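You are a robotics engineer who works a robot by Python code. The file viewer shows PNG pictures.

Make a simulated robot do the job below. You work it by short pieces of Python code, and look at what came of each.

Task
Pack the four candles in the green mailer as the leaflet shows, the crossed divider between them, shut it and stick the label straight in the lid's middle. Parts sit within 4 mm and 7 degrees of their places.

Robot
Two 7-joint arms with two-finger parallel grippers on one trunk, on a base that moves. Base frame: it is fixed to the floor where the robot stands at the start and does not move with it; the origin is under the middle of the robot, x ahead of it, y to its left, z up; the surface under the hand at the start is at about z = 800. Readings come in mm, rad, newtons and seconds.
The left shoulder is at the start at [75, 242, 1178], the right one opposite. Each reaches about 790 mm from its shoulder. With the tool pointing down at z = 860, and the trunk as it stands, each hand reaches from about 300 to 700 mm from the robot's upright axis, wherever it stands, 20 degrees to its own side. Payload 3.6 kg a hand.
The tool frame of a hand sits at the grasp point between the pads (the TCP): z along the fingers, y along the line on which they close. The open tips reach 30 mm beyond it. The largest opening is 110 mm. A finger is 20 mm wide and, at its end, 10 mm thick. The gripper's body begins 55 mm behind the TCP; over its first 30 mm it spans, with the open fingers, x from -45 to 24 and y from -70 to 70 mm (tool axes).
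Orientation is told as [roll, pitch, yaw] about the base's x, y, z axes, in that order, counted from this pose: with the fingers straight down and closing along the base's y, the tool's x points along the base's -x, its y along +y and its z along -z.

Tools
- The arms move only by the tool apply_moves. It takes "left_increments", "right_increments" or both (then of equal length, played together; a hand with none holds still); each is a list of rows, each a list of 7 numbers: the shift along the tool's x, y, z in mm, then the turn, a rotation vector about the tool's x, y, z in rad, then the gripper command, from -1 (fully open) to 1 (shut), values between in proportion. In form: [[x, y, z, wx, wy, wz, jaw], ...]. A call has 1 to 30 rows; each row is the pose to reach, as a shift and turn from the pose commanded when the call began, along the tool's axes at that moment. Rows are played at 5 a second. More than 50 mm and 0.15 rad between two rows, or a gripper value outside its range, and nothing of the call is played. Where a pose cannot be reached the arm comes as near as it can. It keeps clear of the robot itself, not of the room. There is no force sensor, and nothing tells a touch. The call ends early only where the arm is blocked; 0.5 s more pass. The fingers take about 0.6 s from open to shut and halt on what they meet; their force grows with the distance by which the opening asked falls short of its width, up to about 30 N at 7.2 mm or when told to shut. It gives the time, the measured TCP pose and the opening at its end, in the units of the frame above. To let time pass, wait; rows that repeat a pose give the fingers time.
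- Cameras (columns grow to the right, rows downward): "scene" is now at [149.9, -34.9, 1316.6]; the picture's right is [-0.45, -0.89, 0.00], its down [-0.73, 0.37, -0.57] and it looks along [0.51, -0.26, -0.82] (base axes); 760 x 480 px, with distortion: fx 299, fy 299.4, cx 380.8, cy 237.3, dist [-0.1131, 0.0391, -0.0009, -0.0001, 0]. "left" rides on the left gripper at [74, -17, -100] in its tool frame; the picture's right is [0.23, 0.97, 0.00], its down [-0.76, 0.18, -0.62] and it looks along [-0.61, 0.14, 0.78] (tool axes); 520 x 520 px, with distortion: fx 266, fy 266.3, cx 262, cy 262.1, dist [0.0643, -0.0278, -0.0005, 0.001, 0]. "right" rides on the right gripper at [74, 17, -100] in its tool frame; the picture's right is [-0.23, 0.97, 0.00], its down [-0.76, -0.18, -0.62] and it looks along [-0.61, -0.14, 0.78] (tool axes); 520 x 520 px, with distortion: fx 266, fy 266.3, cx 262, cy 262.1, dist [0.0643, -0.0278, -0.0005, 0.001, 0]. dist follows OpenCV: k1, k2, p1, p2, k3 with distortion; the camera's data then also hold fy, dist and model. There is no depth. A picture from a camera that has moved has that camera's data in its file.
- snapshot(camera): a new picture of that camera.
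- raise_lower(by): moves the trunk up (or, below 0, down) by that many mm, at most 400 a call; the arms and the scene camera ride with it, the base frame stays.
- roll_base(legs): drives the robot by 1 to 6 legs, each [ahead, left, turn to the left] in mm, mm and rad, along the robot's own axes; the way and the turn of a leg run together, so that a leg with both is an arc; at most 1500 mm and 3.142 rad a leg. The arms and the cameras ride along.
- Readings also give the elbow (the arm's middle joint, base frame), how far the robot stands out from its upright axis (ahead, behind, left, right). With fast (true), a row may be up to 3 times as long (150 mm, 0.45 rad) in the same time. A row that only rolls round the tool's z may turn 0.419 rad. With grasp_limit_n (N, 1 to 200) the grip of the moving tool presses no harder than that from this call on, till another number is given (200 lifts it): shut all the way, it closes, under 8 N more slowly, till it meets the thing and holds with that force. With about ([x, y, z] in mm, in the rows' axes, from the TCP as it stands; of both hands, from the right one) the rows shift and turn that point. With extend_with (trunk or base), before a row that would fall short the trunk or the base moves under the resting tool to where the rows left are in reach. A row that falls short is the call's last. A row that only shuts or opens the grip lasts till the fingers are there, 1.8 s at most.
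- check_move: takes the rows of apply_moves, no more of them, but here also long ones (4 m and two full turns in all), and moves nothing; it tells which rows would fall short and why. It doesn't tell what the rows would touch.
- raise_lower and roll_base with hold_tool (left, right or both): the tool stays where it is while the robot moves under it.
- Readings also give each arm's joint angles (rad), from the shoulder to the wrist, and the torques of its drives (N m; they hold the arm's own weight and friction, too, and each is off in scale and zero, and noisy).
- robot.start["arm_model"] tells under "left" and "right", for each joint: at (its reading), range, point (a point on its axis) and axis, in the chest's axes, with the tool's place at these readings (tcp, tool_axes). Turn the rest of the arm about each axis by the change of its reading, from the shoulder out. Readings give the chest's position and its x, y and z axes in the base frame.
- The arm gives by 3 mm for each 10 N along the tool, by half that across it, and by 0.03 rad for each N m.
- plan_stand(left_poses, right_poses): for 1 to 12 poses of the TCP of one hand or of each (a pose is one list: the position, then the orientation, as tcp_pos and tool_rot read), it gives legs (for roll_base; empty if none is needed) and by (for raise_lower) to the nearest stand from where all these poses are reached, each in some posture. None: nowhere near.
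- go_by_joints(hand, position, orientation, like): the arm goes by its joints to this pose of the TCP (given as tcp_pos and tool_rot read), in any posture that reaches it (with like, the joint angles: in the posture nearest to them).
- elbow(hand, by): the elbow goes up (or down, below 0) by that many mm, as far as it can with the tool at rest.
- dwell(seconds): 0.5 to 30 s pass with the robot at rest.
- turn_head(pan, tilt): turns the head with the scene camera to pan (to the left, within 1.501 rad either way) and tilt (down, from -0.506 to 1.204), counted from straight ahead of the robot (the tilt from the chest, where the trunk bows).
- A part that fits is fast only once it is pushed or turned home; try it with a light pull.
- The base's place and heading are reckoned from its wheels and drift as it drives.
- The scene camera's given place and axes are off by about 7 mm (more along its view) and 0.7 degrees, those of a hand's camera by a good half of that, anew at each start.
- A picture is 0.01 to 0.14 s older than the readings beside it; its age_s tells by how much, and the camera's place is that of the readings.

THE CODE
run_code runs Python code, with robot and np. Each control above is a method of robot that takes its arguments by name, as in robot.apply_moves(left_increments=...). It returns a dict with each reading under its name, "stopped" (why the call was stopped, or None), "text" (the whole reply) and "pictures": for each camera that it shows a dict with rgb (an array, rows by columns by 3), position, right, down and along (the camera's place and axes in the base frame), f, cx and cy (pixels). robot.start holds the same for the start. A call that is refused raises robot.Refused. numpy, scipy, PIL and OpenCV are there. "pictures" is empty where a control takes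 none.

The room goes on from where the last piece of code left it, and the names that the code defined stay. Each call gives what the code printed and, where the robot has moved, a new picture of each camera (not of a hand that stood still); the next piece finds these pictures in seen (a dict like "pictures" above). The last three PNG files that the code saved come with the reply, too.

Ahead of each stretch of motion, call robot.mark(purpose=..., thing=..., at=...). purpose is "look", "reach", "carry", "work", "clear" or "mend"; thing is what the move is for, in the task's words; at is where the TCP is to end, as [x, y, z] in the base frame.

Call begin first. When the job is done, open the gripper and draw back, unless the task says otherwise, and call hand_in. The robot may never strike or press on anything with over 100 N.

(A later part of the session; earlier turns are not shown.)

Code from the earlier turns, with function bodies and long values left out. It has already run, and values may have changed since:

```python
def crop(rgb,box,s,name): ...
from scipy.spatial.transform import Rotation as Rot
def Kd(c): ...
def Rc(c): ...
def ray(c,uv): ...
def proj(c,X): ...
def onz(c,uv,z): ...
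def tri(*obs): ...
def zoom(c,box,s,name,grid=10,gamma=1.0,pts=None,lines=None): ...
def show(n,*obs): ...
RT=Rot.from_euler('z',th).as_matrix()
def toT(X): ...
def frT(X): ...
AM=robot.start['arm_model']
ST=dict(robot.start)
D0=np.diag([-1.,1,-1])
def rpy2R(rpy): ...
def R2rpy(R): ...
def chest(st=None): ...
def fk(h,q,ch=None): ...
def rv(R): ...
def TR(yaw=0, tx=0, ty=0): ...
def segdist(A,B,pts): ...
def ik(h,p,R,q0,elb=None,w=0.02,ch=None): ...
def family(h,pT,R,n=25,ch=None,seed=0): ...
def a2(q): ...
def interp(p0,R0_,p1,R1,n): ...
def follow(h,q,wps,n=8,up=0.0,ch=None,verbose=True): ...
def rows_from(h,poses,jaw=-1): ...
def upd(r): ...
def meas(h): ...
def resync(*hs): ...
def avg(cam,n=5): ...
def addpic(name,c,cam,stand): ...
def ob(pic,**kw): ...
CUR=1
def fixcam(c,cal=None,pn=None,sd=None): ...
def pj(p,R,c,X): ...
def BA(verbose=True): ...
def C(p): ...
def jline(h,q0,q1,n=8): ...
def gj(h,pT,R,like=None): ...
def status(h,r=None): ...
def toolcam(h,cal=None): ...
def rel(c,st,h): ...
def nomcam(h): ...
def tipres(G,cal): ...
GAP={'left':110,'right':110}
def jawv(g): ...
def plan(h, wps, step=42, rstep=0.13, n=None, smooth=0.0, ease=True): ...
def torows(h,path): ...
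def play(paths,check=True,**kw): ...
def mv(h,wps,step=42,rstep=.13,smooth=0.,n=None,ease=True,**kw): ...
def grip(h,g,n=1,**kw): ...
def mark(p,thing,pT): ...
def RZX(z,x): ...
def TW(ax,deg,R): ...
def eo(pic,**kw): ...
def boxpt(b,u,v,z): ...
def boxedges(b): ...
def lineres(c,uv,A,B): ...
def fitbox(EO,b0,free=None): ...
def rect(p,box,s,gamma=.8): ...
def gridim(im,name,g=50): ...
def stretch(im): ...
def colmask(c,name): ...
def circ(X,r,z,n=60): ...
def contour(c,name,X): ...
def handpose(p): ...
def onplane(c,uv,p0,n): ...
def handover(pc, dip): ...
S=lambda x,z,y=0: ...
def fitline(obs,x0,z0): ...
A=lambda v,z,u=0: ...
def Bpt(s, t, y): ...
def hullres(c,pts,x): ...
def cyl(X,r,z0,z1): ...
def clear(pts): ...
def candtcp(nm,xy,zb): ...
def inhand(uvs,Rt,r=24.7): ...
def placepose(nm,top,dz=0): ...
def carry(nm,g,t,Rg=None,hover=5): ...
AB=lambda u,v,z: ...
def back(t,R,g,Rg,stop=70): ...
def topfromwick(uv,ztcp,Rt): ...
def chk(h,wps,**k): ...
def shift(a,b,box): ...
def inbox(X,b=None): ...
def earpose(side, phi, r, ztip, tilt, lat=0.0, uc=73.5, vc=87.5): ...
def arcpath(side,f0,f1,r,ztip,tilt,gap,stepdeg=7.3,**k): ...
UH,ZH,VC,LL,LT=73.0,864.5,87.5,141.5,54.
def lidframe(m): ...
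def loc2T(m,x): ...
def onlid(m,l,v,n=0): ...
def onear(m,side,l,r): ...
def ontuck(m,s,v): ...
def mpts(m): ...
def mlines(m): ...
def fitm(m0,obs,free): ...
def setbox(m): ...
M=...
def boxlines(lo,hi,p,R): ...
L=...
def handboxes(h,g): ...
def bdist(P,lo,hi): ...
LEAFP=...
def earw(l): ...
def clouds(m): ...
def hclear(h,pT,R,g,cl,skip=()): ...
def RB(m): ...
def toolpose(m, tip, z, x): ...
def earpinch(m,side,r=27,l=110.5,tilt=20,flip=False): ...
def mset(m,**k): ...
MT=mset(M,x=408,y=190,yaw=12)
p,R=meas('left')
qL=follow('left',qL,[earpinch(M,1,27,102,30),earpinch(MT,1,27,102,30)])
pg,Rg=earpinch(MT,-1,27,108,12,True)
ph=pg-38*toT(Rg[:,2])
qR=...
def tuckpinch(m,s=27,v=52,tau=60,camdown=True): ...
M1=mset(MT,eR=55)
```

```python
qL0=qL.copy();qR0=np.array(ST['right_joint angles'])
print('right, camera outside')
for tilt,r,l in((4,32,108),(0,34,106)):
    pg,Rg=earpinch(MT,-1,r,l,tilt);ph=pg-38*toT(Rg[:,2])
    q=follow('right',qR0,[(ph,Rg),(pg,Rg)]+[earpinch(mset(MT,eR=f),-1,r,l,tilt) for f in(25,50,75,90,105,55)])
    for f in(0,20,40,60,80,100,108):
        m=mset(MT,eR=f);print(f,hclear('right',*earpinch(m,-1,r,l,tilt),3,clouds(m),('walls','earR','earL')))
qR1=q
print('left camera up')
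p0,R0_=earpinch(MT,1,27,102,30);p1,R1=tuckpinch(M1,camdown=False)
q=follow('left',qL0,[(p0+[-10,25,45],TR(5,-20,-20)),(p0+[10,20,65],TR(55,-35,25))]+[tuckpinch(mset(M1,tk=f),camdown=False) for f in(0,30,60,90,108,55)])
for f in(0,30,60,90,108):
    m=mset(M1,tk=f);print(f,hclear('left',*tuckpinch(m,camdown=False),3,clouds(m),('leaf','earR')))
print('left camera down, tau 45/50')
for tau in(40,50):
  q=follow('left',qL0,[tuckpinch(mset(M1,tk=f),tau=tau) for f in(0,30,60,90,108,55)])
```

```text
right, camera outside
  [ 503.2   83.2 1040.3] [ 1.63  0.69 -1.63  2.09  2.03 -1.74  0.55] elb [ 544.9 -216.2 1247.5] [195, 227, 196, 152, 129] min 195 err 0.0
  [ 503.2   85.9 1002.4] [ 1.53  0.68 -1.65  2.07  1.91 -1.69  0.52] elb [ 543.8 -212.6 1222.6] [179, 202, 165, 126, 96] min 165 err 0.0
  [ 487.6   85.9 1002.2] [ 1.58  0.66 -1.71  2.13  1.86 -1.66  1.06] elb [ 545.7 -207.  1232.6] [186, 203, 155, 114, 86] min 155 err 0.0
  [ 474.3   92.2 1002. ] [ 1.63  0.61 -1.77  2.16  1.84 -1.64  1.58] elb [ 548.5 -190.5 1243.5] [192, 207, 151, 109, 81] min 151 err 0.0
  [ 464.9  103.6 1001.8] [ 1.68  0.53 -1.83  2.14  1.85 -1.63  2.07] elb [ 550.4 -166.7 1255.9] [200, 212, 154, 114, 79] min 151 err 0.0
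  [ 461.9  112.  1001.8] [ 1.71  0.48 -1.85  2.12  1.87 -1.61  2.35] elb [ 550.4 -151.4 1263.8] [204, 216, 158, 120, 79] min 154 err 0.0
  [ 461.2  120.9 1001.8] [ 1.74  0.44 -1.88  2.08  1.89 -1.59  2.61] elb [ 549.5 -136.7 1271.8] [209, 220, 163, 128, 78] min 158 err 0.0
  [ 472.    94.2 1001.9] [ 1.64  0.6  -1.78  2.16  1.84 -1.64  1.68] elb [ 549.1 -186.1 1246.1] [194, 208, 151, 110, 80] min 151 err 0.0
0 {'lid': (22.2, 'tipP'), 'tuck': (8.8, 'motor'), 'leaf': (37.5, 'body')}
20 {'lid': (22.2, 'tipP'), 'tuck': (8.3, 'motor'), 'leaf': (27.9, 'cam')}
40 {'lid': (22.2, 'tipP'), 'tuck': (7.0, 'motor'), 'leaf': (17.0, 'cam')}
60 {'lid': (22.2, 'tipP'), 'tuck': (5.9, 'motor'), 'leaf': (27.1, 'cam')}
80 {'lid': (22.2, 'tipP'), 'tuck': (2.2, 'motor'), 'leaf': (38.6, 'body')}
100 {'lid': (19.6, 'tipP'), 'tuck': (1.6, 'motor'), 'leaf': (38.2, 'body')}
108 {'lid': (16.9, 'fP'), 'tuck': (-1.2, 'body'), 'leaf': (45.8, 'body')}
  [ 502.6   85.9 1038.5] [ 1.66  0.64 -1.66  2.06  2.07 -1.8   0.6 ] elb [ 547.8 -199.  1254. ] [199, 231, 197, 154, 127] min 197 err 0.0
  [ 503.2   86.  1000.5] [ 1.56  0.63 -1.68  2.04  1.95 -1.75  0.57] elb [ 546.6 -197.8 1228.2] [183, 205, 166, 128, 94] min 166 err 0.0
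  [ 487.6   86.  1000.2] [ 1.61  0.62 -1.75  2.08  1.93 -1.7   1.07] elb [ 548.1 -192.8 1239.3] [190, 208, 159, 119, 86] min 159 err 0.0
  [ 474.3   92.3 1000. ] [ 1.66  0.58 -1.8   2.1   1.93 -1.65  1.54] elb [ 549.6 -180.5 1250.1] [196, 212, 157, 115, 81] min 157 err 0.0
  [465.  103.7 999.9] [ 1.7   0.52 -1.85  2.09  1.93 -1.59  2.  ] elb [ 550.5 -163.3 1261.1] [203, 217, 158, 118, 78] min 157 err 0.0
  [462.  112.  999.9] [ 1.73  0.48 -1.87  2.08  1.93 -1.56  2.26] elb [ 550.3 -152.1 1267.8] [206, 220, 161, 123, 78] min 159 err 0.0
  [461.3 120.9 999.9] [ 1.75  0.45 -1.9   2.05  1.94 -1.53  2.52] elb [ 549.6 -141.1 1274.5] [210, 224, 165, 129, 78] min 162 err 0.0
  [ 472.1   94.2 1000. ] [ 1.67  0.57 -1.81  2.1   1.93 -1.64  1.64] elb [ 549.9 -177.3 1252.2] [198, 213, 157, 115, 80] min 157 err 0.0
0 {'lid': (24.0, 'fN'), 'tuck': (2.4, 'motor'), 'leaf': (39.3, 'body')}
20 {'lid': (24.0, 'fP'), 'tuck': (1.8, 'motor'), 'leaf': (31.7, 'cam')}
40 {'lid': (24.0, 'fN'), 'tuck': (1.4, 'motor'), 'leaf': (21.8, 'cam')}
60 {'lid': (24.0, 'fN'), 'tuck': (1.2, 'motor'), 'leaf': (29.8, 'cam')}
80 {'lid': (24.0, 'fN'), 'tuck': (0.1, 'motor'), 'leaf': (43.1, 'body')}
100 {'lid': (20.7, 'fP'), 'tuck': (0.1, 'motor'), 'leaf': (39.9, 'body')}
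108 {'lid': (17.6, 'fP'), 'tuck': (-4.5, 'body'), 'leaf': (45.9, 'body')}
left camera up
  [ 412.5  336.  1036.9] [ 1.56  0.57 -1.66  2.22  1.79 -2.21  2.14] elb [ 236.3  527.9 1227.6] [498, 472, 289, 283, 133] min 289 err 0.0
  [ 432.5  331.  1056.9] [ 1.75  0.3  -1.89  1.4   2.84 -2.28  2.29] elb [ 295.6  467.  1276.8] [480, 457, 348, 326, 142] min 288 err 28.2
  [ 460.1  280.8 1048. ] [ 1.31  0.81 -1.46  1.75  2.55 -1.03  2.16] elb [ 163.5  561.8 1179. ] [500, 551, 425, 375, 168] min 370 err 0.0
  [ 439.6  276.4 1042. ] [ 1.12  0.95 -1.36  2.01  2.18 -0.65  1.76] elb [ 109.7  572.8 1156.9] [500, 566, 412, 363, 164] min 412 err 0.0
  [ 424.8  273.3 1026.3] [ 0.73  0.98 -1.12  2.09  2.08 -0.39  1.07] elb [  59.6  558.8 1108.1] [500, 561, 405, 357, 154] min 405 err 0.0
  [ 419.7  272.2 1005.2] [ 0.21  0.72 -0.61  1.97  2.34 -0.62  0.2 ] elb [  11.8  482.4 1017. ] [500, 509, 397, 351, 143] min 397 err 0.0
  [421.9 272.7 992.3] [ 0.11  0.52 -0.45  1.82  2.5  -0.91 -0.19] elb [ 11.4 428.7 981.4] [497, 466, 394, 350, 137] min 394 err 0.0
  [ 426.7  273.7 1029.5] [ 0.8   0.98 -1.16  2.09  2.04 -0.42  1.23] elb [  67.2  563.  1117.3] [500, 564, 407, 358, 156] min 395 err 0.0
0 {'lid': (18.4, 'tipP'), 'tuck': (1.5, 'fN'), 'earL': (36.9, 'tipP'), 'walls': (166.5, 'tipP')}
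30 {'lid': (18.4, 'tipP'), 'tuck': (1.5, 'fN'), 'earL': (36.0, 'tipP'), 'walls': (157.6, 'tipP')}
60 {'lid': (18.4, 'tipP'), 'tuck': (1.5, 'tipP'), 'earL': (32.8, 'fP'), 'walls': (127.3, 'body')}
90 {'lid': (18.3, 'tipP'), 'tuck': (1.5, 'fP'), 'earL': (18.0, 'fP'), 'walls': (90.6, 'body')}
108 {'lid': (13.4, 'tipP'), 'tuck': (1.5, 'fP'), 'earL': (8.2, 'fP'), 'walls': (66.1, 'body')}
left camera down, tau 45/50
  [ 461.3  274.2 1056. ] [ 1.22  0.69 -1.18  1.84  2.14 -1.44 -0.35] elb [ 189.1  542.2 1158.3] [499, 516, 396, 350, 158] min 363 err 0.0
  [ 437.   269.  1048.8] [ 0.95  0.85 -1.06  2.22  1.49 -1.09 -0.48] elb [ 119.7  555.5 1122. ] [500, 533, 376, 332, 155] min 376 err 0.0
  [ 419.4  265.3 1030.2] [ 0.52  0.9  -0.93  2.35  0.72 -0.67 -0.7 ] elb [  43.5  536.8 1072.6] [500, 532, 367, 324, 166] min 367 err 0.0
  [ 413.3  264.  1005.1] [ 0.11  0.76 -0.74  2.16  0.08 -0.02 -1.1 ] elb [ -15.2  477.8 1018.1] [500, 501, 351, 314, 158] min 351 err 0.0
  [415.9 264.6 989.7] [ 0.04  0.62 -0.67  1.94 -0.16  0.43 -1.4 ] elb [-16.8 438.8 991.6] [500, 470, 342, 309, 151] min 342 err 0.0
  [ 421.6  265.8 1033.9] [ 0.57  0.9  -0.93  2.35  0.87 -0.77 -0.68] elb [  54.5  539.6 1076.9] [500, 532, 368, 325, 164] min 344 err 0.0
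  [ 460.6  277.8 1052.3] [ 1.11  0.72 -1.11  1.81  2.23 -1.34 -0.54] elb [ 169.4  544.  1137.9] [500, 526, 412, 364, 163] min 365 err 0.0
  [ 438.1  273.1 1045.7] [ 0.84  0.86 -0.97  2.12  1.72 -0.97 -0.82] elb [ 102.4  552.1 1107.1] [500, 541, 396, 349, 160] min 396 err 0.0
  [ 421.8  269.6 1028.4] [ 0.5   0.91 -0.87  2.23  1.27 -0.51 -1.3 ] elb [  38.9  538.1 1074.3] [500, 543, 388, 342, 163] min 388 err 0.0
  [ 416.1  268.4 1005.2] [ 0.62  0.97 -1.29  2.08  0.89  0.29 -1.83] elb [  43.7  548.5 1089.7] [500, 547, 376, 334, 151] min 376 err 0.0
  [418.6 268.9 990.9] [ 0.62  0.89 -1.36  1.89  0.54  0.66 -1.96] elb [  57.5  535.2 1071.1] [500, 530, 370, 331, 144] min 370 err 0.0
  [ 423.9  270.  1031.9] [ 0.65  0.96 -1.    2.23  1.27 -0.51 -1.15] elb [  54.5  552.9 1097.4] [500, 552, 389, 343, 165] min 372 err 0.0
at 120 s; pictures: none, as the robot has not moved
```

```python
def rotb(ax,deg): return Rot.from_euler(ax,deg,degrees=True).as_matrix()
def corner(m,R,loc,target):
    # R: tool axes in the box's axes; put the tool's point loc at target (box axes)
    return np.array(loc2T(m,np.array(target,float)-R@np.array(loc,float))),RT@RB(m)@R
def Rbox(yaw): return rotb('z',yaw)@D0
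def straddle(m,beta,w,eps,l=100,n=33,dv=0):
    # right hand: outer finger on the right ear, inner finger behind the lid; camera toward the front
    R=rotb('x',eps)@Rbox(beta-90);t=onlid(m,l,-89-dv,n);return corner(m,R,(10,-w/2,30),t)
def straddle_w(m,beta,eps,l=100,n=33):
    R=rotb('x',eps)@Rbox(beta-90);en=lidframe(m)[2];return (n+1.5)/-(R[:,1]@en)
def pusher(m,eps=10,l=100,n=33,dv=0,yaw=-90):
    R=rotb('x',-eps)@Rbox(yaw);return corner(m,R,(-10,0,30),onlid(m,l,89+dv,n))
print(D0)
M3=mset(MT,eL=92,eR=92,tk=55)
wr=[];wl=[]
for a,beta in((89,68),(70,66),(55,62),(40,56),(25,45)):
    m=mset(M3,lid=a);w=straddle_w(m,beta,5,n=30);P=straddle(m,beta,w,5,n=30);Q=pusher(m);wr.append(P);wl.append(Q);cl=clouds(m)
    print(a,beta,round(w),hclear('right',*P,w,cl,('earL',)),'\n      ',hclear('left',*Q,0,cl,('earR','leaf')))
follow('right',qR1,wr);qq=follow('left',qL0,wl)
print(chk('left',[wl[0],wl[2],wl[4]]))
m=mset(M3,lid=25,tk=105)
for yaw,lean,loc in((-90,14,(0,11,30)),(0,3,(-10,0,30))):
  for side in(15,30):
    R=rotb('x',-side)@rotb('y',-lean)@Rbox(yaw)
    A=corner(m,R,loc,(-112,45,880));B=corner(m,R,loc,(-66,45,870))
    print(yaw,side,A[0],B[0],hclear('left',*B,0,clouds(m),('earR','leaf')));follow('left',qq,[A,B]);print(chk('left',[wl[4],A,B],step=48))
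```

```text
[[-1.  0.  0.]
 [ 0.  1.  0.]
 [ 0.  0. -1.]]
89 68 84 {'lid': (1.7, 'tipP'), 'tuck': (5.2, 'fP'), 'earR': (2.6, 'tipN'), 'walls': (101.7, 'tipN'), 'leaf': (73.6, 'body')} 
       {'lid': (17.8, 'fP'), 'tuck': (16.1, 'fP'), 'earL': (2.4, 'tipP'), 'walls': (99.9, 'tipP')}
70 66 77 {'lid': (3.0, 'tipP'), 'tuck': (11.6, 'fN'), 'earR': (2.6, 'tipN'), 'walls': (86.0, 'tipN'), 'leaf': (55.4, 'body')} 
       {'lid': (9.8, 'fP'), 'tuck': (15.8, 'fP'), 'earL': (2.7, 'tipP'), 'walls': (83.2, 'tipP')}
55 62 73 {'lid': (2.6, 'tipP'), 'tuck': (11.7, 'fN'), 'earR': (2.6, 'tipN'), 'walls': (67.1, 'tipN'), 'leaf': (43.6, 'body')} 
       {'lid': (7.4, 'fP'), 'tuck': (16.1, 'fN'), 'earL': (2.4, 'tipP'), 'walls': (63.7, 'tipP')}
40 56 76 {'lid': (3.2, 'tipP'), 'tuck': (19.1, 'fN'), 'earR': (2.6, 'tipN'), 'walls': (43.7, 'tipN'), 'leaf': (38.9, 'wrist')} 
       {'lid': (6.7, 'fP'), 'tuck': (15.7, 'fN'), 'earL': (2.6, 'tipP'), 'walls': (40.1, 'tipP')}
25 45 89 {'lid': (2.2, 'tipP'), 'tuck': (27.1, 'fN'), 'earR': (2.6, 'tipN'), 'walls': (17.6, 'tipN'), 'leaf': (29.9, 'wrist')} 
       {'lid': (6.6, 'fP'), 'tuck': (18.4, 'fN'), 'earL': (2.6, 'tipP'), 'walls': (13.8, 'tipP')}
  [484.6 148.4 996.9] [ 1.7   0.45 -1.85  1.93  1.92 -1.45  2.49] elb [ 550.  -140.4 1261.7] [203, 222, 176, 150, 83] min 159 err 0.0
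  [455.2 138.  980.8] [ 1.68  0.45 -1.89  2.03  1.83 -1.42  2.63] elb [ 549.9 -139.7 1254.3] [199, 207, 149, 123, 59] min 149 err 0.0
  [438.1 131.  961.5] [ 1.64  0.44 -1.92  2.07  1.75 -1.4   2.77] elb [ 549.5 -137.7 1242.7] [192, 191, 126, 104, 39] min 126 err 0.0
  [428.2 127.  937.9] [ 1.59  0.43 -1.95  2.07  1.67 -1.37  2.9 ] elb [ 548.1 -134.9 1226.8] [182, 172, 104, 92, 23] min 104 err 0.0
  [430.  125.8 911.6] [ 2.02  0.01 -2.55  2.01  1.65 -0.55  2.98] elb [ 507.2  -26.2 1346.1] [247, 226, 99, 91, 13] min 96 err 3.3
  [423.8 299.7 991.7] [ 1.35  0.64 -1.45  1.95  1.93 -1.74  0.05] elb [ 211.1  535.5 1178.4] [498, 489, 330, 305, 112] min 330 err 0.0
  [394.  293.4 975. ] [ 1.3   0.68 -1.47  2.06  1.85 -1.71  0.1 ] elb [ 195.1  542.2 1167.9] [499, 493, 320, 297, 110] min 320 err 0.0
  [375.2 289.4 955.3] [ 1.24  0.71 -1.49  2.11  1.77 -1.68  0.11] elb [ 183.6  544.1 1155.6] [500, 494, 313, 293, 112] min 313 err 0.0
  [362.1 286.6 931.3] [ 1.18  0.72 -1.51  2.12  1.68 -1.64  0.11] elb [ 173.7  543.2 1141. ] [500, 493, 307, 290, 116] min 307 err 0.0
  [355.5 285.2 904.7] [ 1.11  0.72 -1.53  2.1   1.6  -1.6   0.08] elb [ 166.2  539.6 1125.8] [499, 489, 303, 288, 114] min 303 err 0.0
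every row is in reach
-90 15 [270.1 213.7 905.5] [315.1 223.3 895.5] {'lid': (18.9, 'fP'), 'tuck': (0.9, 'tipP'), 'earL': (30.0, 'fP'), 'walls': (4.5, 'tipP')}
  [270.1 213.7 905.5] [ 0.85  0.74 -1.63  2.49  1.   -1.69  0.5 ] elb [ 122.6  524.9 1074.3] [500, 471, 296, 263, 217] min 293 err 0.0
  [315.1 223.3 895.5] [ 0.91  0.7  -1.59  2.35  1.06 -1.58  0.38] elb [ 140.2  523.7 1081.3] [499, 465, 278, 249, 173] min 278 err 0.0
every row is in reach
-90 30 [268.8 219.9 902.9] [313.8 229.5 892.9] {'lid': (19.5, 'fP'), 'tuck': (0.9, 'tipP'), 'earL': (24.3, 'fP'), 'walls': (2.4, 'tipP')}
  [268.8 219.9 902.9] [ 0.69  0.94 -1.49  2.47  0.86 -1.17  0.15] elb [  55.5  547.2 1088.3] [500, 524, 335, 294, 225] min 306 err 0.0
  [313.8 229.5 892.9] [ 0.78  0.88 -1.47  2.32  0.98 -1.12  0.06] elb [  82.9  544.1 1087.7] [500, 512, 320, 283, 180] min 320 err 0.0
every row is in reach
0 15 [276.2 215.8 908.4] [321.2 225.3 898.4] {'lid': (13.5, 'fN'), 'tuck': (1.4, 'tipN'), 'earL': (22.6, 'fP'), 'walls': (6.1, 'tipP')}
  [276.2 215.8 908.4] [ 0.91  0.71 -1.55  2.4   1.33 -1.67  1.95] elb [ 139.5  526.5 1084.9] [499, 469, 285, 258, 187] min 285 err 0.0
  [321.2 225.3 898.4] [ 0.95  0.67 -1.5   2.24  1.39 -1.61  1.82] elb [ 155.5  521.3 1087.5] [497, 461, 272, 248, 143] min 272 err 0.0
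every row is in reach
0 30 [274.7 222.7 905.5] [319.7 232.3 895.5] {'lid': (13.6, 'fN'), 'tuck': (1.4, 'tipN'), 'earL': (18.1, 'fP'), 'walls': (3.2, 'tipP')}
  [274.7 222.7 905.5] [ 0.76  0.9  -1.42  2.38  1.27 -1.24  1.55] elb [  76.5  547.6 1091.8] [500, 518, 329, 292, 197] min 305 err 0.0
  [319.7 232.3 895.5] [ 0.83  0.83 -1.4   2.22  1.38 -1.22  1.44] elb [ 102.3  541.2 1089.2] [500, 505, 319, 284, 152] min 319 err 0.0
every row is in reach
at 120 s; pictures: scene
```

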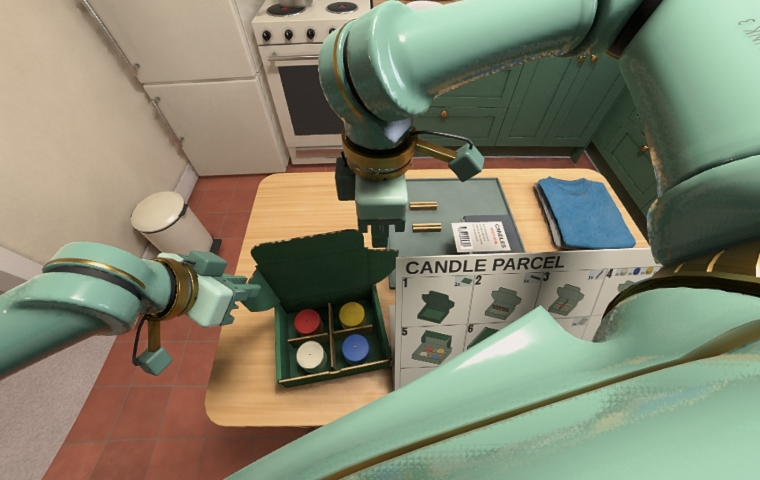

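```python
P0=earpinch(M,1,29,103,30);P1=earpinch(MT,1,29,103,30)
mark('reach','left side flap of the mailer',P0[0])
mv('left',[(P0[0],P0[1],14)],n=2,ease=False)
grip('left',0,2,grasp_limit_n=28)
pg,Rg=earpinch(MT,-1,35,107,6);ph=pg-48*toT(Rg[:,2])
mark('carry','mailer, clear of the leaflet',P1[0])
r=play({'left':plan('left',[(P1[0],P1[1],0)],n=8),'right':plan('right',[((480,66,1098),TR(96),20),(ph,Rg,22)],n=9,smooth=.5)})
```

```text
left t 121.5 tcp [411.1 259.7 992. ] err [ 0.3 -0.1 -0.9] [-1.8 -0.4  0.3] gap 14.4 
   q [ 1.12  0.76 -1.37  2.28  1.31 -1.42  0.9 ] elb [ 163.7  549.5 1137.6] [500, 499, 318, 285, 125] chest [133.8, 0.6, 1259.2] STOP: None
left t 122.3 tcp [409.6 259.4 993.9] err [-1.3 -0.4  1. ] [-1.   3.8 -3.7] gap 1.7 
   q [ 1.12  0.76 -1.37  2.28  1.32 -1.43  0.9 ] elb [ 157.6  546.4 1137.3] [500, 499, 318, 286, 125] chest [133.7, 0.6, 1259.2] STOP: None
left t 124.4 tcp [419.9 310.3 994.2] err [-0.8 -1.6  1.3] [ 0.7  7.2 -3.4] gap 1.7 
   q [ 1.13  0.87 -1.33  2.22  1.37 -1.35  0.78] elb [ 133.2  563.4 1153.4] [500, 533, 357, 329, 148] chest [134.0, -0.6, 1260.2] STOP: None
right t 124.4 tcp [ 505.    75.8 1048.8] err [ 0.5 -1.2 -0.3] [-0.1  3.6 -1.9] gap 21.1 
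   q [ 1.61  0.74 -1.58  2.12  2.04 -1.74  0.53] elb [ 543.4 -229.6 1246.2] [194, 228, 205, 159, 140] chest [134.0, -0.6, 1260.2] STOP: None
at 124 s; pictures: scene, right, left
```

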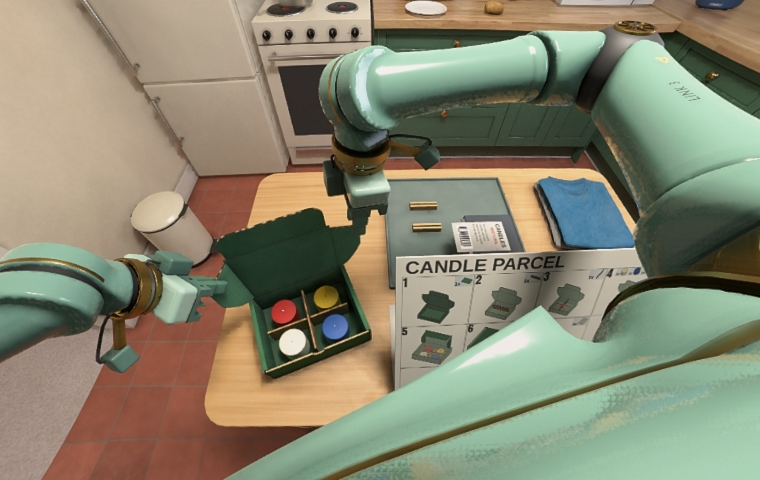

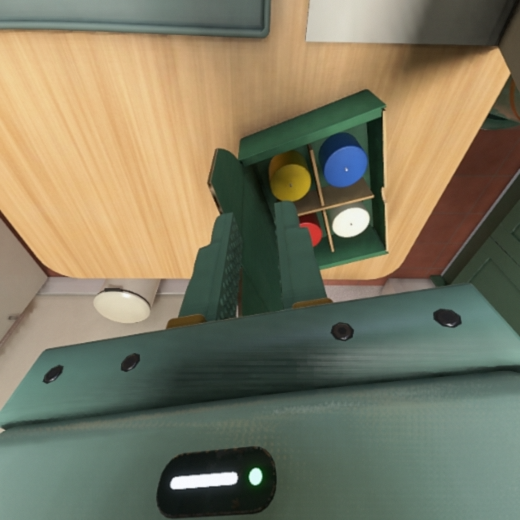

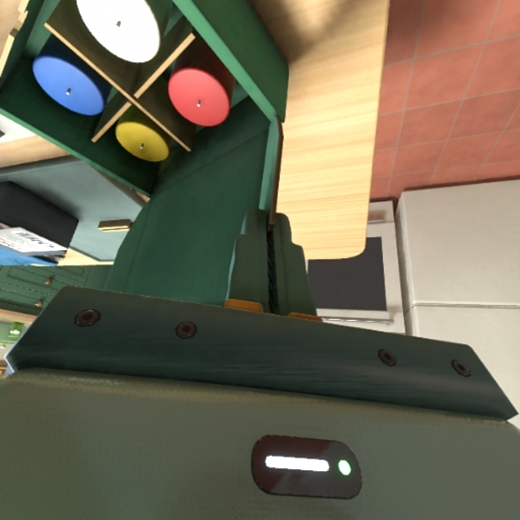

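```python
def snap3(k,cams=('scene','left','right')):
    for cam in cams: addpic(cam[0].upper()+str(k),avg(cam),cam,CUR)
print(CUR)
snap3(39)
zoom(C('S39'),(200,195,400,395),5.5,'s.png',grid=10,gamma=0.6)
zoom(C('L39'),(20,0,320,300),3.6,'l.png',grid=10,gamma=0.7)
zoom(C('R39'),(190,70,410,290),5,'r.png',grid=10,gamma=0.6)
```

```text
1
at 124 s; pictures: s.png, l.png, r.png
```

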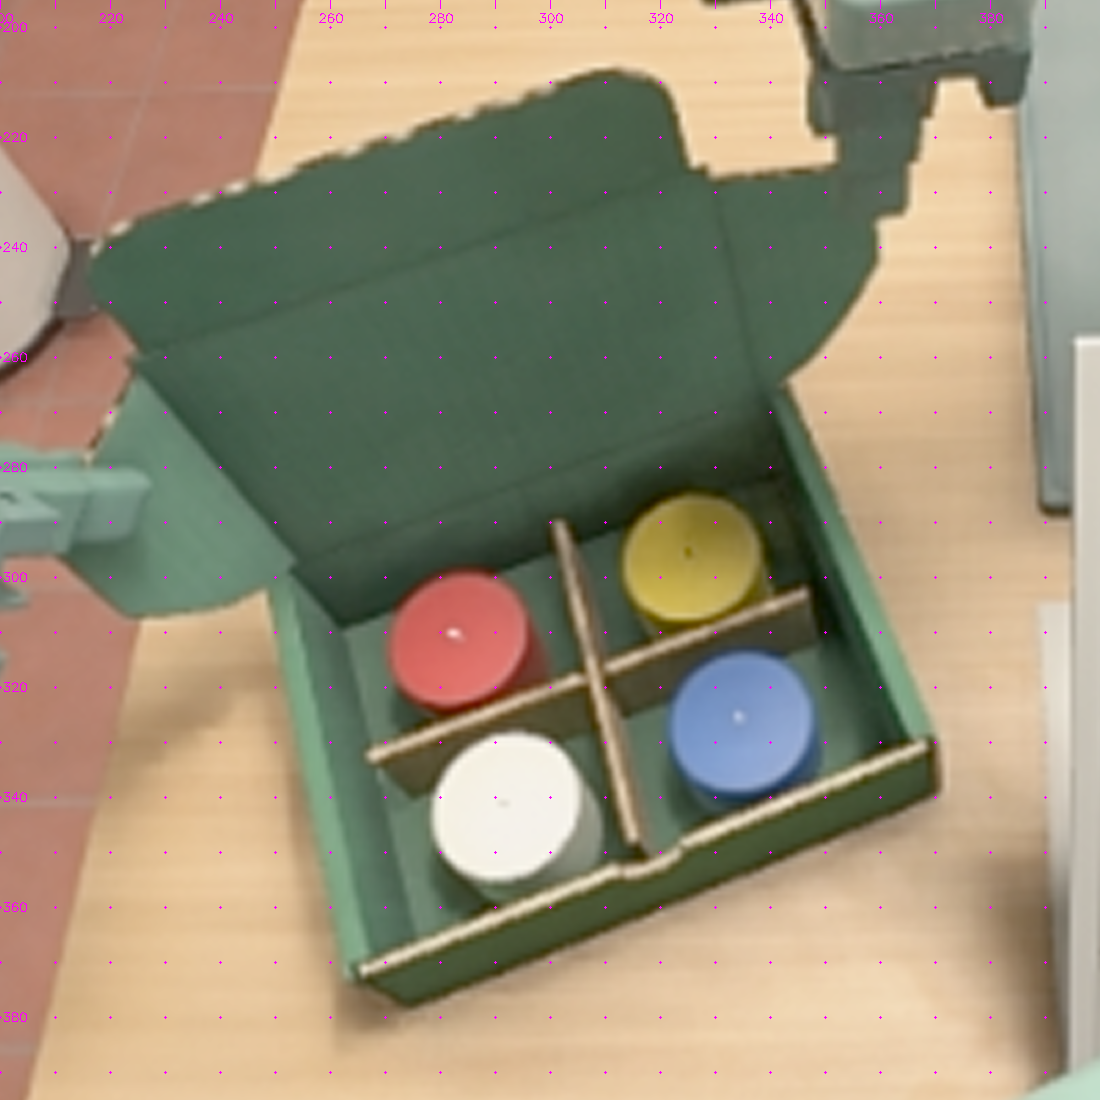

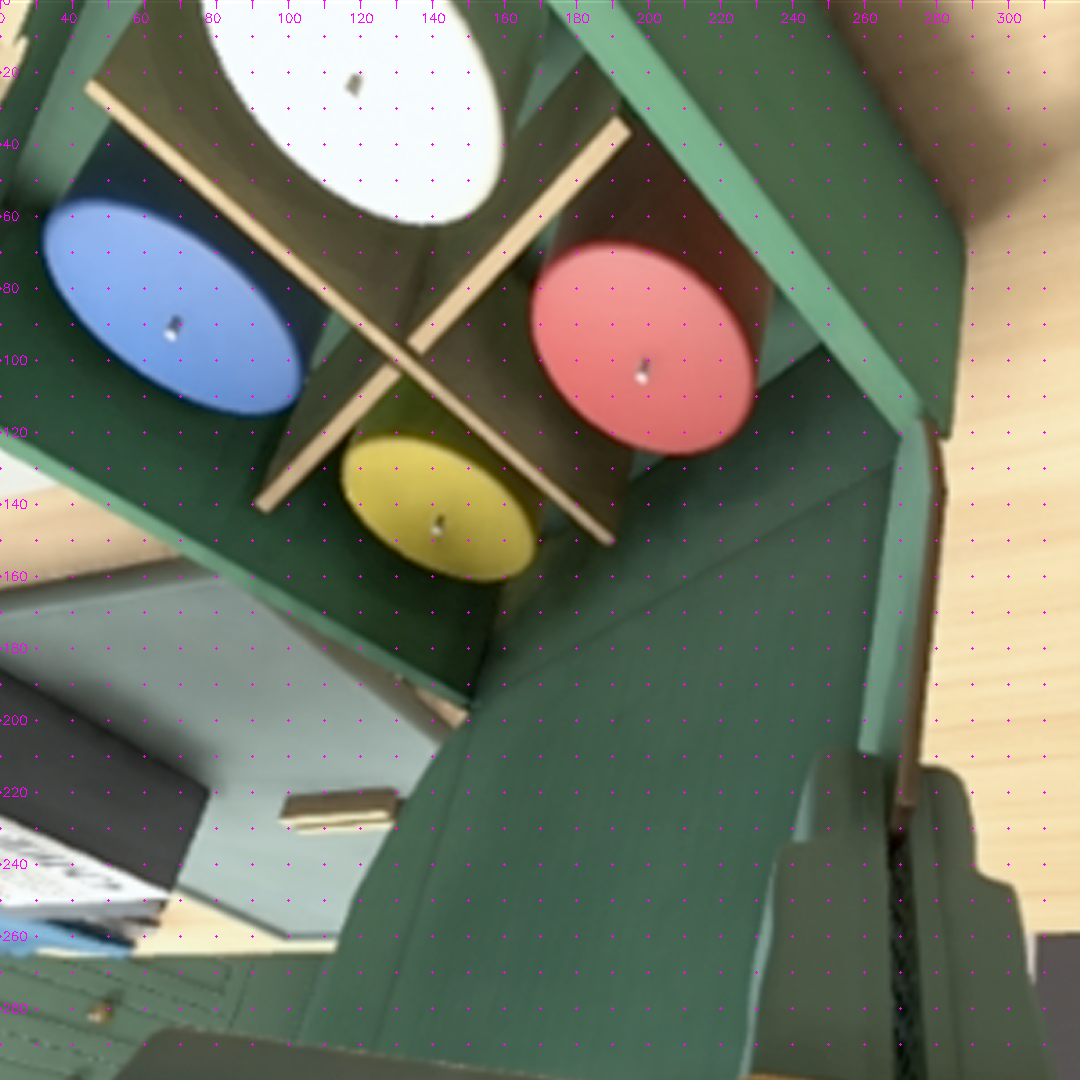

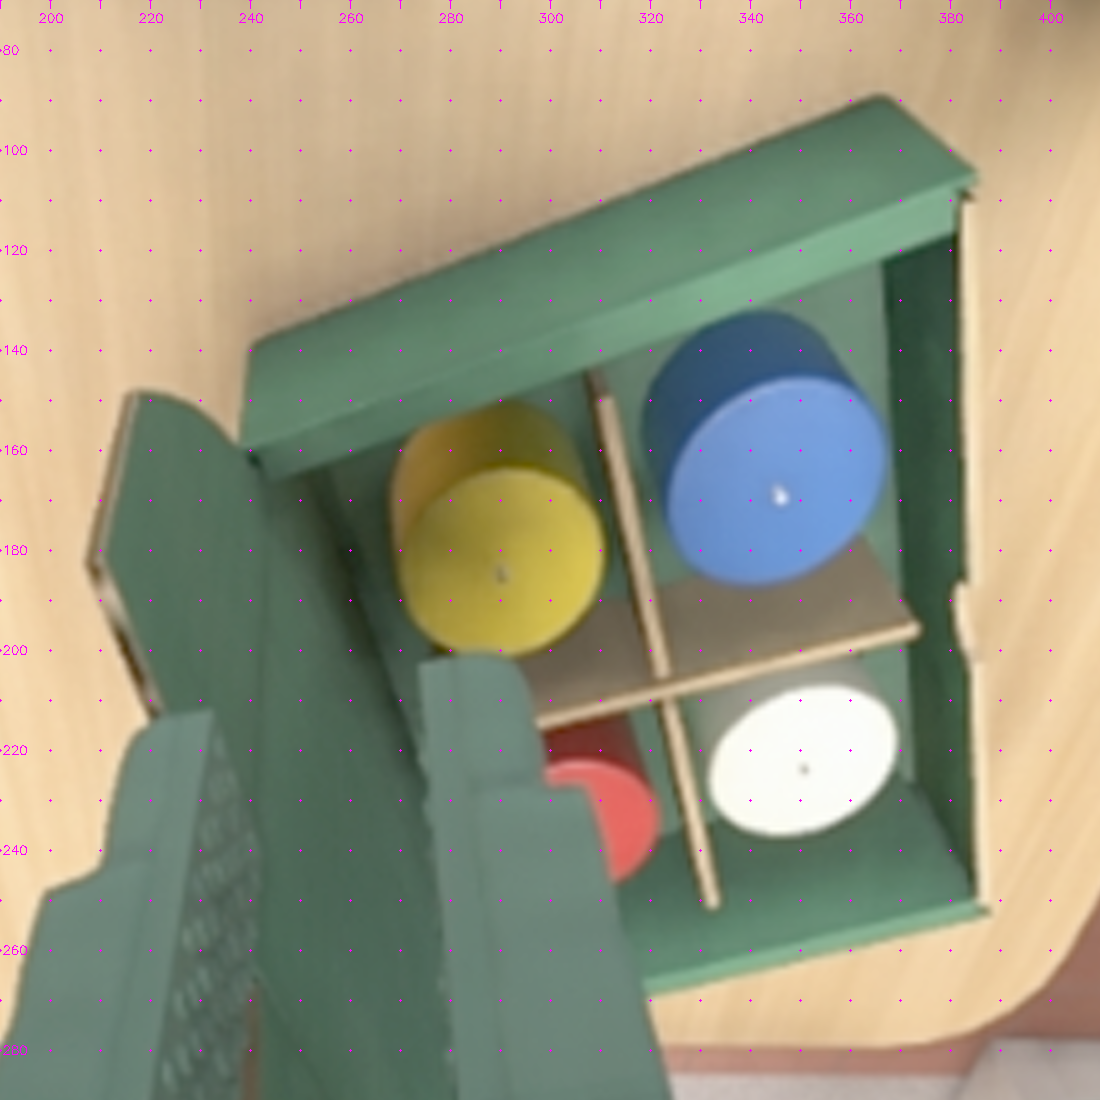

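```python
o39={'S39':dict(whi=(291.5,341),blu=(334.2,325.4),yel=(325,295.4),red=(282.5,310.3),wFL=(265.5,371.7),wFR=(368.5,330.3),lidL=(224,260),lidR=(328.5,225.6),tip=[(240,229.5),(290,213.5)],crT=[(260,248.5),(300,235)],hinge=[(290,284)]),
 'L39':dict(red=(198.3,104.5),yel=(141.3,147.3),blu=(67.8,92.5),whi=(118,24.5),earLk=(281.5,134),earL=(271.3,222)),
 'R39':dict(whi=(350.7,224),blu=(346,169.3),yel=(290.3,185.5),earR=(209.3,183.5),earRk=(216.5,149),wFL=(386.5,251),wFR=(383.5,110),oFR=(385.5,105),oBR=(237.5,159))}
M=fitm(mset(MT,yaw=19),o39,[0,1,2,3,4,5,6]);setbox(M)
for p in o39: fitm(M,{p:o39[p]},[0,1,2])
print(np.hypot(M[0]-377.5,M[1]-156.4))
zoom(C('S39'),(200,195,400,395),5.5,'s.png',grid=0,gamma=0.6,lines=mlines(M))
zoom(C('R39'),(190,70,410,290),5,'r.png',grid=0,gamma=0.6,lines=mlines(M))
```

```text
x y yaw lid earL earR tuck [421.3 182.3  20.   89.4  40.5  -1.4  -0.6] rms 1.57 [(('S39', 'lidL'), -1.9), (('L39', 'red'), 2.5), (('L39', 'red'), -3.5), (('L39', 'yel'), 4.1), (('L39', 'yel'), -2.4), (('L39', 'blu'), 5.3), (('L39', 'blu'), -1.8), (('L39', 'whi'), 2.6), (('L39', 'earLk'), -2.8), (('R39', 'earR'), -2.0), (('R39', 'earRk'), -3.1), (('R39', 'wFR'), -2.3), (('R39', 'oFR'), -1.8), (('R39', 'oBR'), 1.7)]
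x y yaw lid earL earR tuck [421.1 181.4  19.9  89.4  40.5  -1.4  -0.6] rms 0.46 []
x y yaw lid earL earR tuck [420.5 180.7  19.   89.4  40.5  -1.4  -0.6] rms 1.89 [(('L39', 'red'), -2.9), (('L39', 'yel'), -3.1), (('L39', 'blu'), 2.1), (('L39', 'blu'), -3.4), (('L39', 'earLk'), -2.0), (('L39', 'earL'), -1.9)]
x y yaw lid earL earR tuck [421.2 183.8  20.   89.4  40.5  -1.4  -0.6] rms 0.78 [(('R39', 'blu'), -1.7), (('R39', 'oBR'), 1.9)]
50.92841897612051
at 124 s; pictures: s.png, r.png
```

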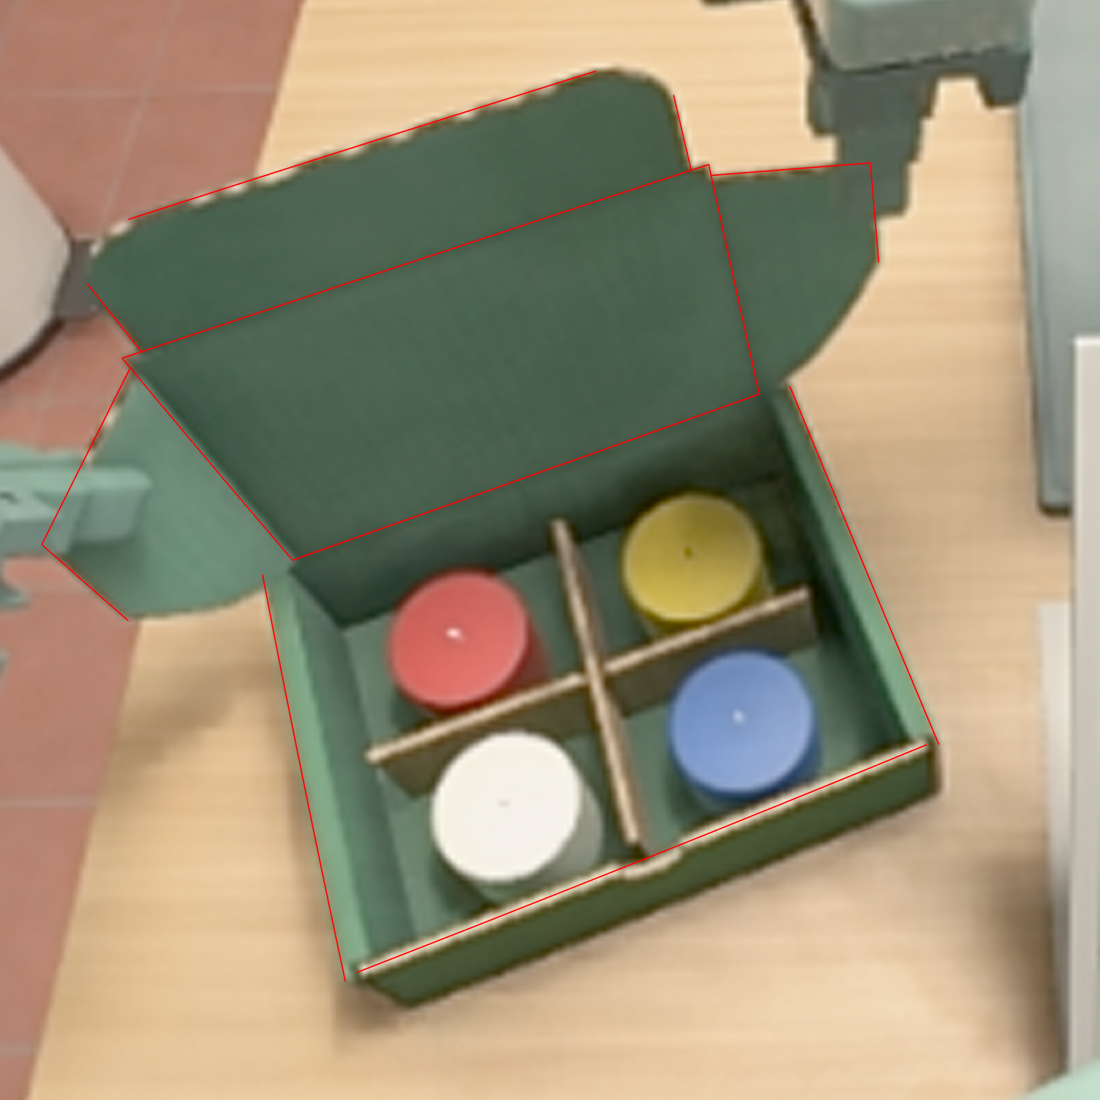

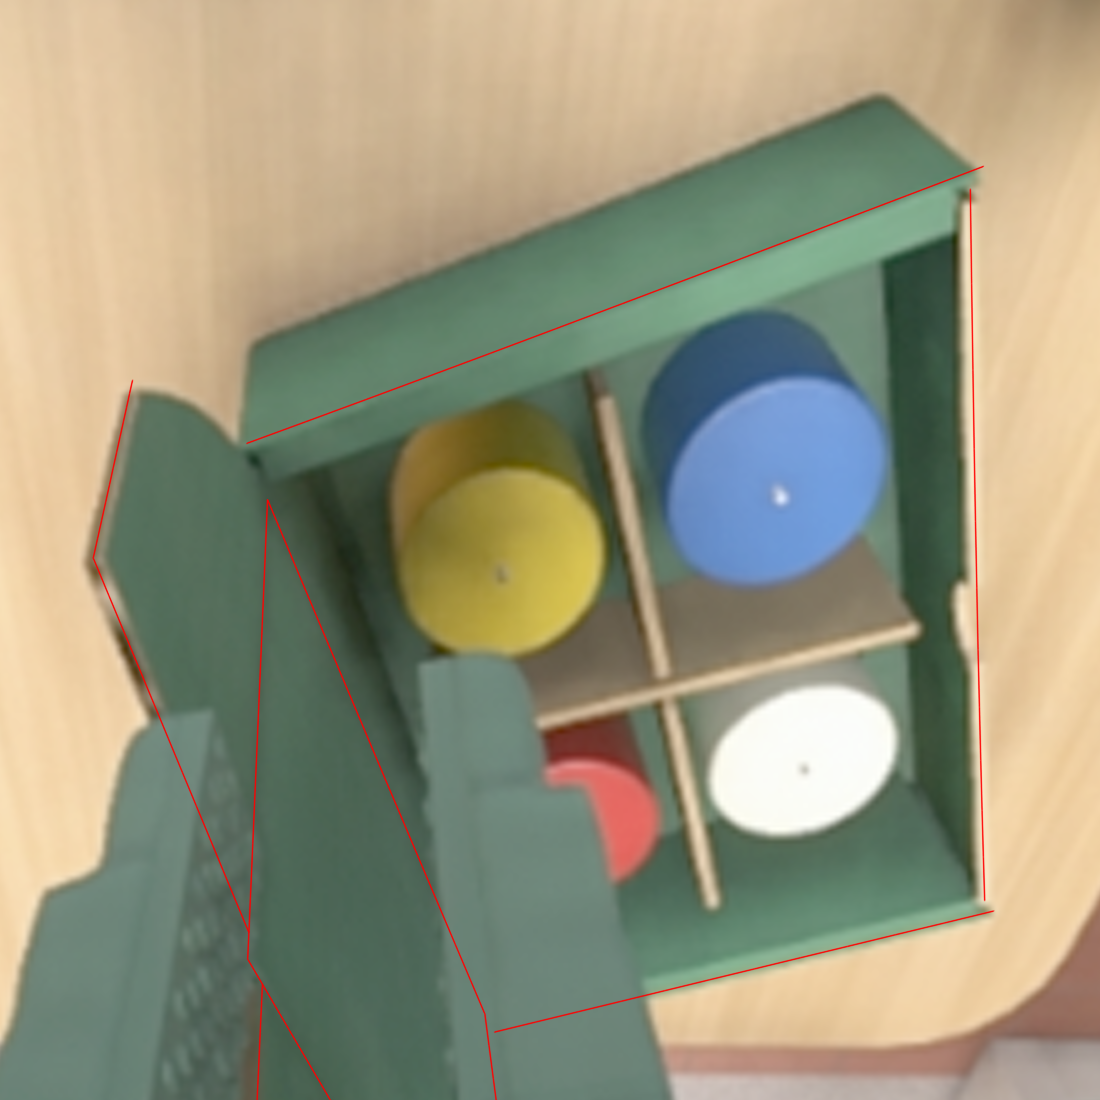

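```python
EP=dict(r=34,l=106,tilt=9)
for f in(-1.4,20,40,60,80,102):
    m=mset(M,eR=f);print(f,hclear('right',*earpinch(m,-1,**EP),3,clouds(m),('walls','earR','earL')))
pg,Rg=earpinch(M,-1,**EP);ph=pg-30*toT(Rg[:,2])
path=plan('right',[(ph,Rg,20),(pg,Rg,16)],n=6,smooth=.15)
cl=clouds(M)
for p,R,g in path: print(toT(p),hclear('right',toT(p),R,g,cl,('walls','earL')))
```

```text
-1.4 {'lid': (24.4, 'tipP'), 'tuck': (16.7, 'motor'), 'leaf': (70.2, 'body')}
20 {'lid': (24.4, 'tipN'), 'tuck': (16.4, 'motor'), 'leaf': (47.8, 'body')}
40 {'lid': (24.4, 'tipN'), 'tuck': (15.3, 'motor'), 'leaf': (17.7, 'cam')}
60 {'lid': (24.4, 'tipN'), 'tuck': (12.5, 'motor'), 'leaf': (6.3, 'cam')}
80 {'lid': (24.4, 'tipN'), 'tuck': (8.7, 'motor'), 'leaf': (38.2, 'cam')}
102 {'lid': (21.2, 'tipP'), 'tuck': (3.2, 'motor'), 'leaf': (45.5, 'body')}
[ 510.5   78.4 1045.1] {'lid': (31.1, 'tipN'), 'tuck': (34.6, 'tipN'), 'earR': (26.9, 'tipN'), 'leaf': (54.6, 'body')}
[ 521.4   81.  1038. ] {'lid': (28.6, 'tipN'), 'tuck': (33.9, 'tipN'), 'earR': (20.4, 'tipN'), 'leaf': (62.0, 'body')}
[ 531.9   83.7 1030.5] {'lid': (29.9, 'tipN'), 'tuck': (35.6, 'tipN'), 'earR': (15.5, 'tipN'), 'leaf': (70.6, 'body')}
[ 533.3   86.3 1015. ] {'lid': (28.0, 'tipP'), 'tuck': (28.9, 'motor'), 'earR': (9.0, 'tipP'), 'leaf': (70.3, 'body')}
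[ 532.8   87.9 1004.5] {'lid': (26.2, 'tipP'), 'tuck': (20.4, 'motor'), 'earR': (8.3, 'tipP'), 'leaf': (70.2, 'body')}
[ 532.6   88.6 1000.1] {'lid': (25.6, 'tipP'), 'tuck': (16.7, 'motor'), 'earR': (8.0, 'tipP'), 'leaf': (70.2, 'body')}
at 124 s; pictures: none, as the robot has not moved
```

```python
for r_,l_,t_ in((34,108,5),(36,107,4),(32,110,5),(36,108,2),(38,106,2)):
    res=[]
    for f in(0,30,45,52,60,70,85,100):
        m=mset(M,eR=f);c=hclear('right',*earpinch(m,-1,r_,l_,t_),3,clouds(m),('walls','earR','earL'));res.append((c['leaf'][0],c['tuck'][0]))
    print(r_,l_,t_,res)
# where is the leaflet's top corner, seen from here?
zoom(C('S39'),(380,235,440,285),14,'s.png',grid=10,lines=[(frT(np.array([420,26,1063.])),frT(np.array([265,26,800.]))),(frT(np.array([420,26,1063.])),frT(np.array([420,-100,1063.])))])
```

```text
34 108 5 [(68.8, 12.0), (43.4, 10.8), (18.3, 9.4), (15.7, 8.7), (15.6, 7.9), (21.0, 6.4), (52.0, 3.1), (51.5, 2.5)]
36 107 4 [(68.8, 11.2), (43.7, 10.2), (18.9, 8.6), (16.5, 7.7), (16.4, 6.7), (21.5, 5.7), (52.2, 1.5), (51.1, 1.0)]
32 110 5 [(68.8, 11.9), (44.6, 10.9), (20.3, 10.0), (17.7, 9.5), (17.7, 9.0), (22.9, 6.3), (52.6, 4.9), (53.3, 4.3)]
36 108 2 [(68.8, 8.6), (46.3, 7.4), (23.4, 6.1), (20.9, 5.5), (21.1, 5.0), (25.9, 3.1), (53.7, 1.0), (54.1, 0.7)]
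38 106 2 [(68.8, 8.6), (45.0, 8.0), (21.4, 6.3), (18.9, 5.3), (18.9, 4.2), (23.8, 3.1), (53.0, 0.4), (52.3, 0.2)]
at 124 s; pictures: s.png
```

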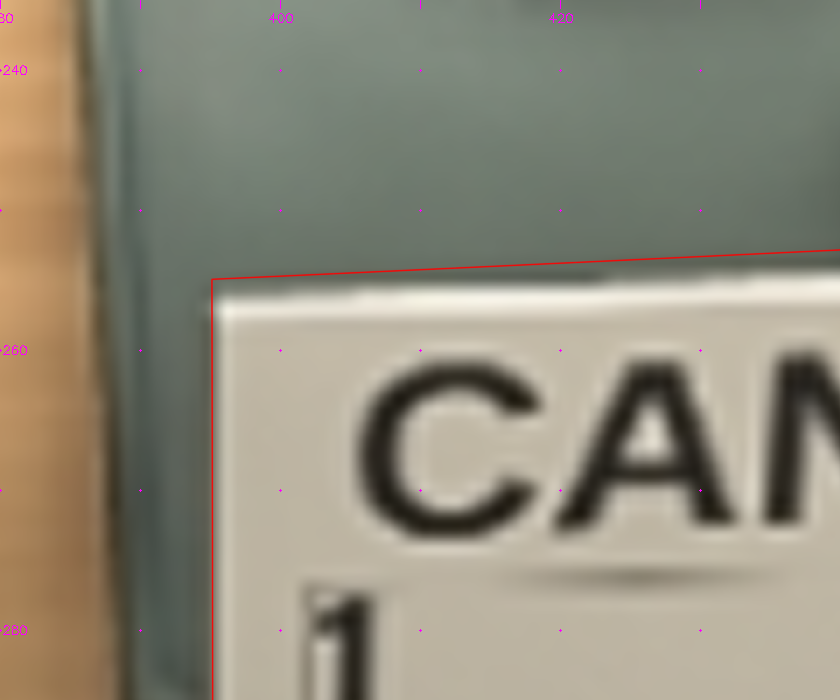

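```python
EP=dict(r=32,l=109,tilt=5.5)
pg,Rg=earpinch(M,-1,**EP);ph=pg-30*toT(Rg[:,2])
mark('reach','right side flap of the mailer',pg)
mv('right',[(ph,Rg,20),(pg,Rg,14)],n=6,smooth=.15)
grip('right',0,2,grasp_limit_n=28)
```

```text
right t 126.1 tcp [ 531.    92.5 1003. ] err [-0.2  0.4 -0.4] [-1.7  2.3  1.7] gap 14.4 
   q [ 1.49  0.68 -1.57  1.95  1.94 -1.71  0.27] elb [ 540.1 -214.8 1214.5] [174, 202, 184, 151, 118] chest [133.9, -0.5, 1260.2] STOP: None
right t 126.8 tcp [ 531.2   92.6 1003.4] err [0.  0.5 0. ] [-2.4  4.2  0.8] gap 2.0 
   q [ 1.49  0.68 -1.57  1.95  1.94 -1.71  0.27] elb [ 540.1 -214.8 1214.5] [174, 202, 185, 152, 119] chest [134.0, -0.4, 1260.2] STOP: None
at 127 s; pictures: scene, right
```

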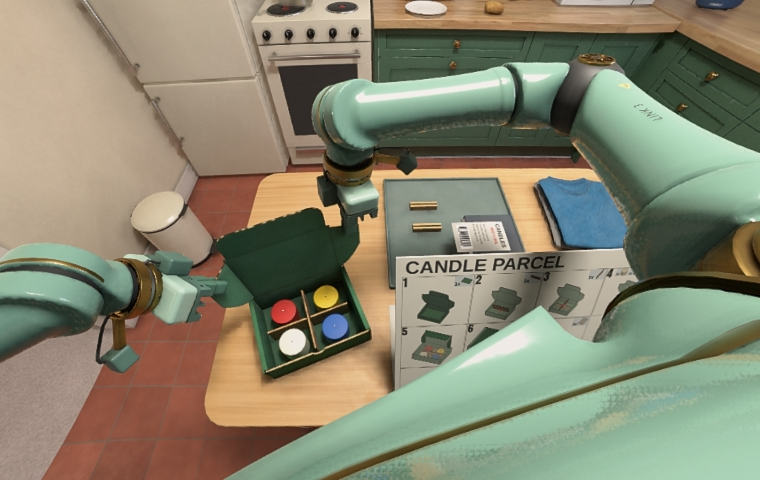

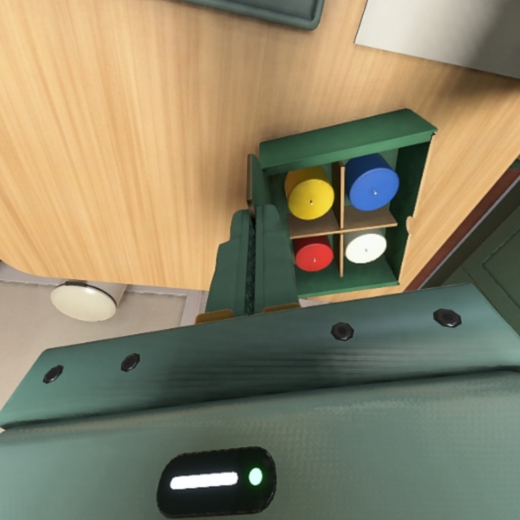

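```python
def arc(fn,vals,g): return [(frT(p),R,g) for p,R in [fn(v) for v in vals]]
def eased(a,b,n):
    w=np.ones(n);w[0]=.6;w[-1]=.35;w[-2]=.7;return a+(b-a)*np.cumsum(w)/w.sum()
fR=lambda f:earpinch(mset(M,eR=f),-1,**EP)
mark('work','right side flap of the mailer: fold it in',fR(100)[0])
r=play({'right':arc(fR,eased(M[5],100,15),0)})
status('left')
snap3(40)
zoom(C('S40'),(200,195,400,395),5.5,'s.png',grid=0,gamma=0.6,lines=mlines(mset(M,eR=100)))
```

```text
right t 130.2 tcp [ 483.6  119.6 1004.2] err [-0.6  1.1  1.2] [ 0.4 -1.4  7.6] gap 2.0 
   q [ 1.68  0.49 -1.81  2.05  1.86 -1.65  2.33] elb [ 550.1 -157.6 1254.5] [201, 217, 166, 132, 83] chest [134.2, -0.4, 1260.3] STOP: None
left t 130.2 tcp [420.5 310.1 994.1] err [-0.2 -1.9  1.2] [-1.   2.5 -7.9] gap 1.7 
   q [ 1.12  0.86 -1.33  2.22  1.36 -1.35  0.78] elb [ 134.   562.1 1151.3] [500, 532, 357, 328, 146] chest [134.2, -0.4, 1260.3] STOP: None
at 130 s; pictures: scene, right, s.png
```

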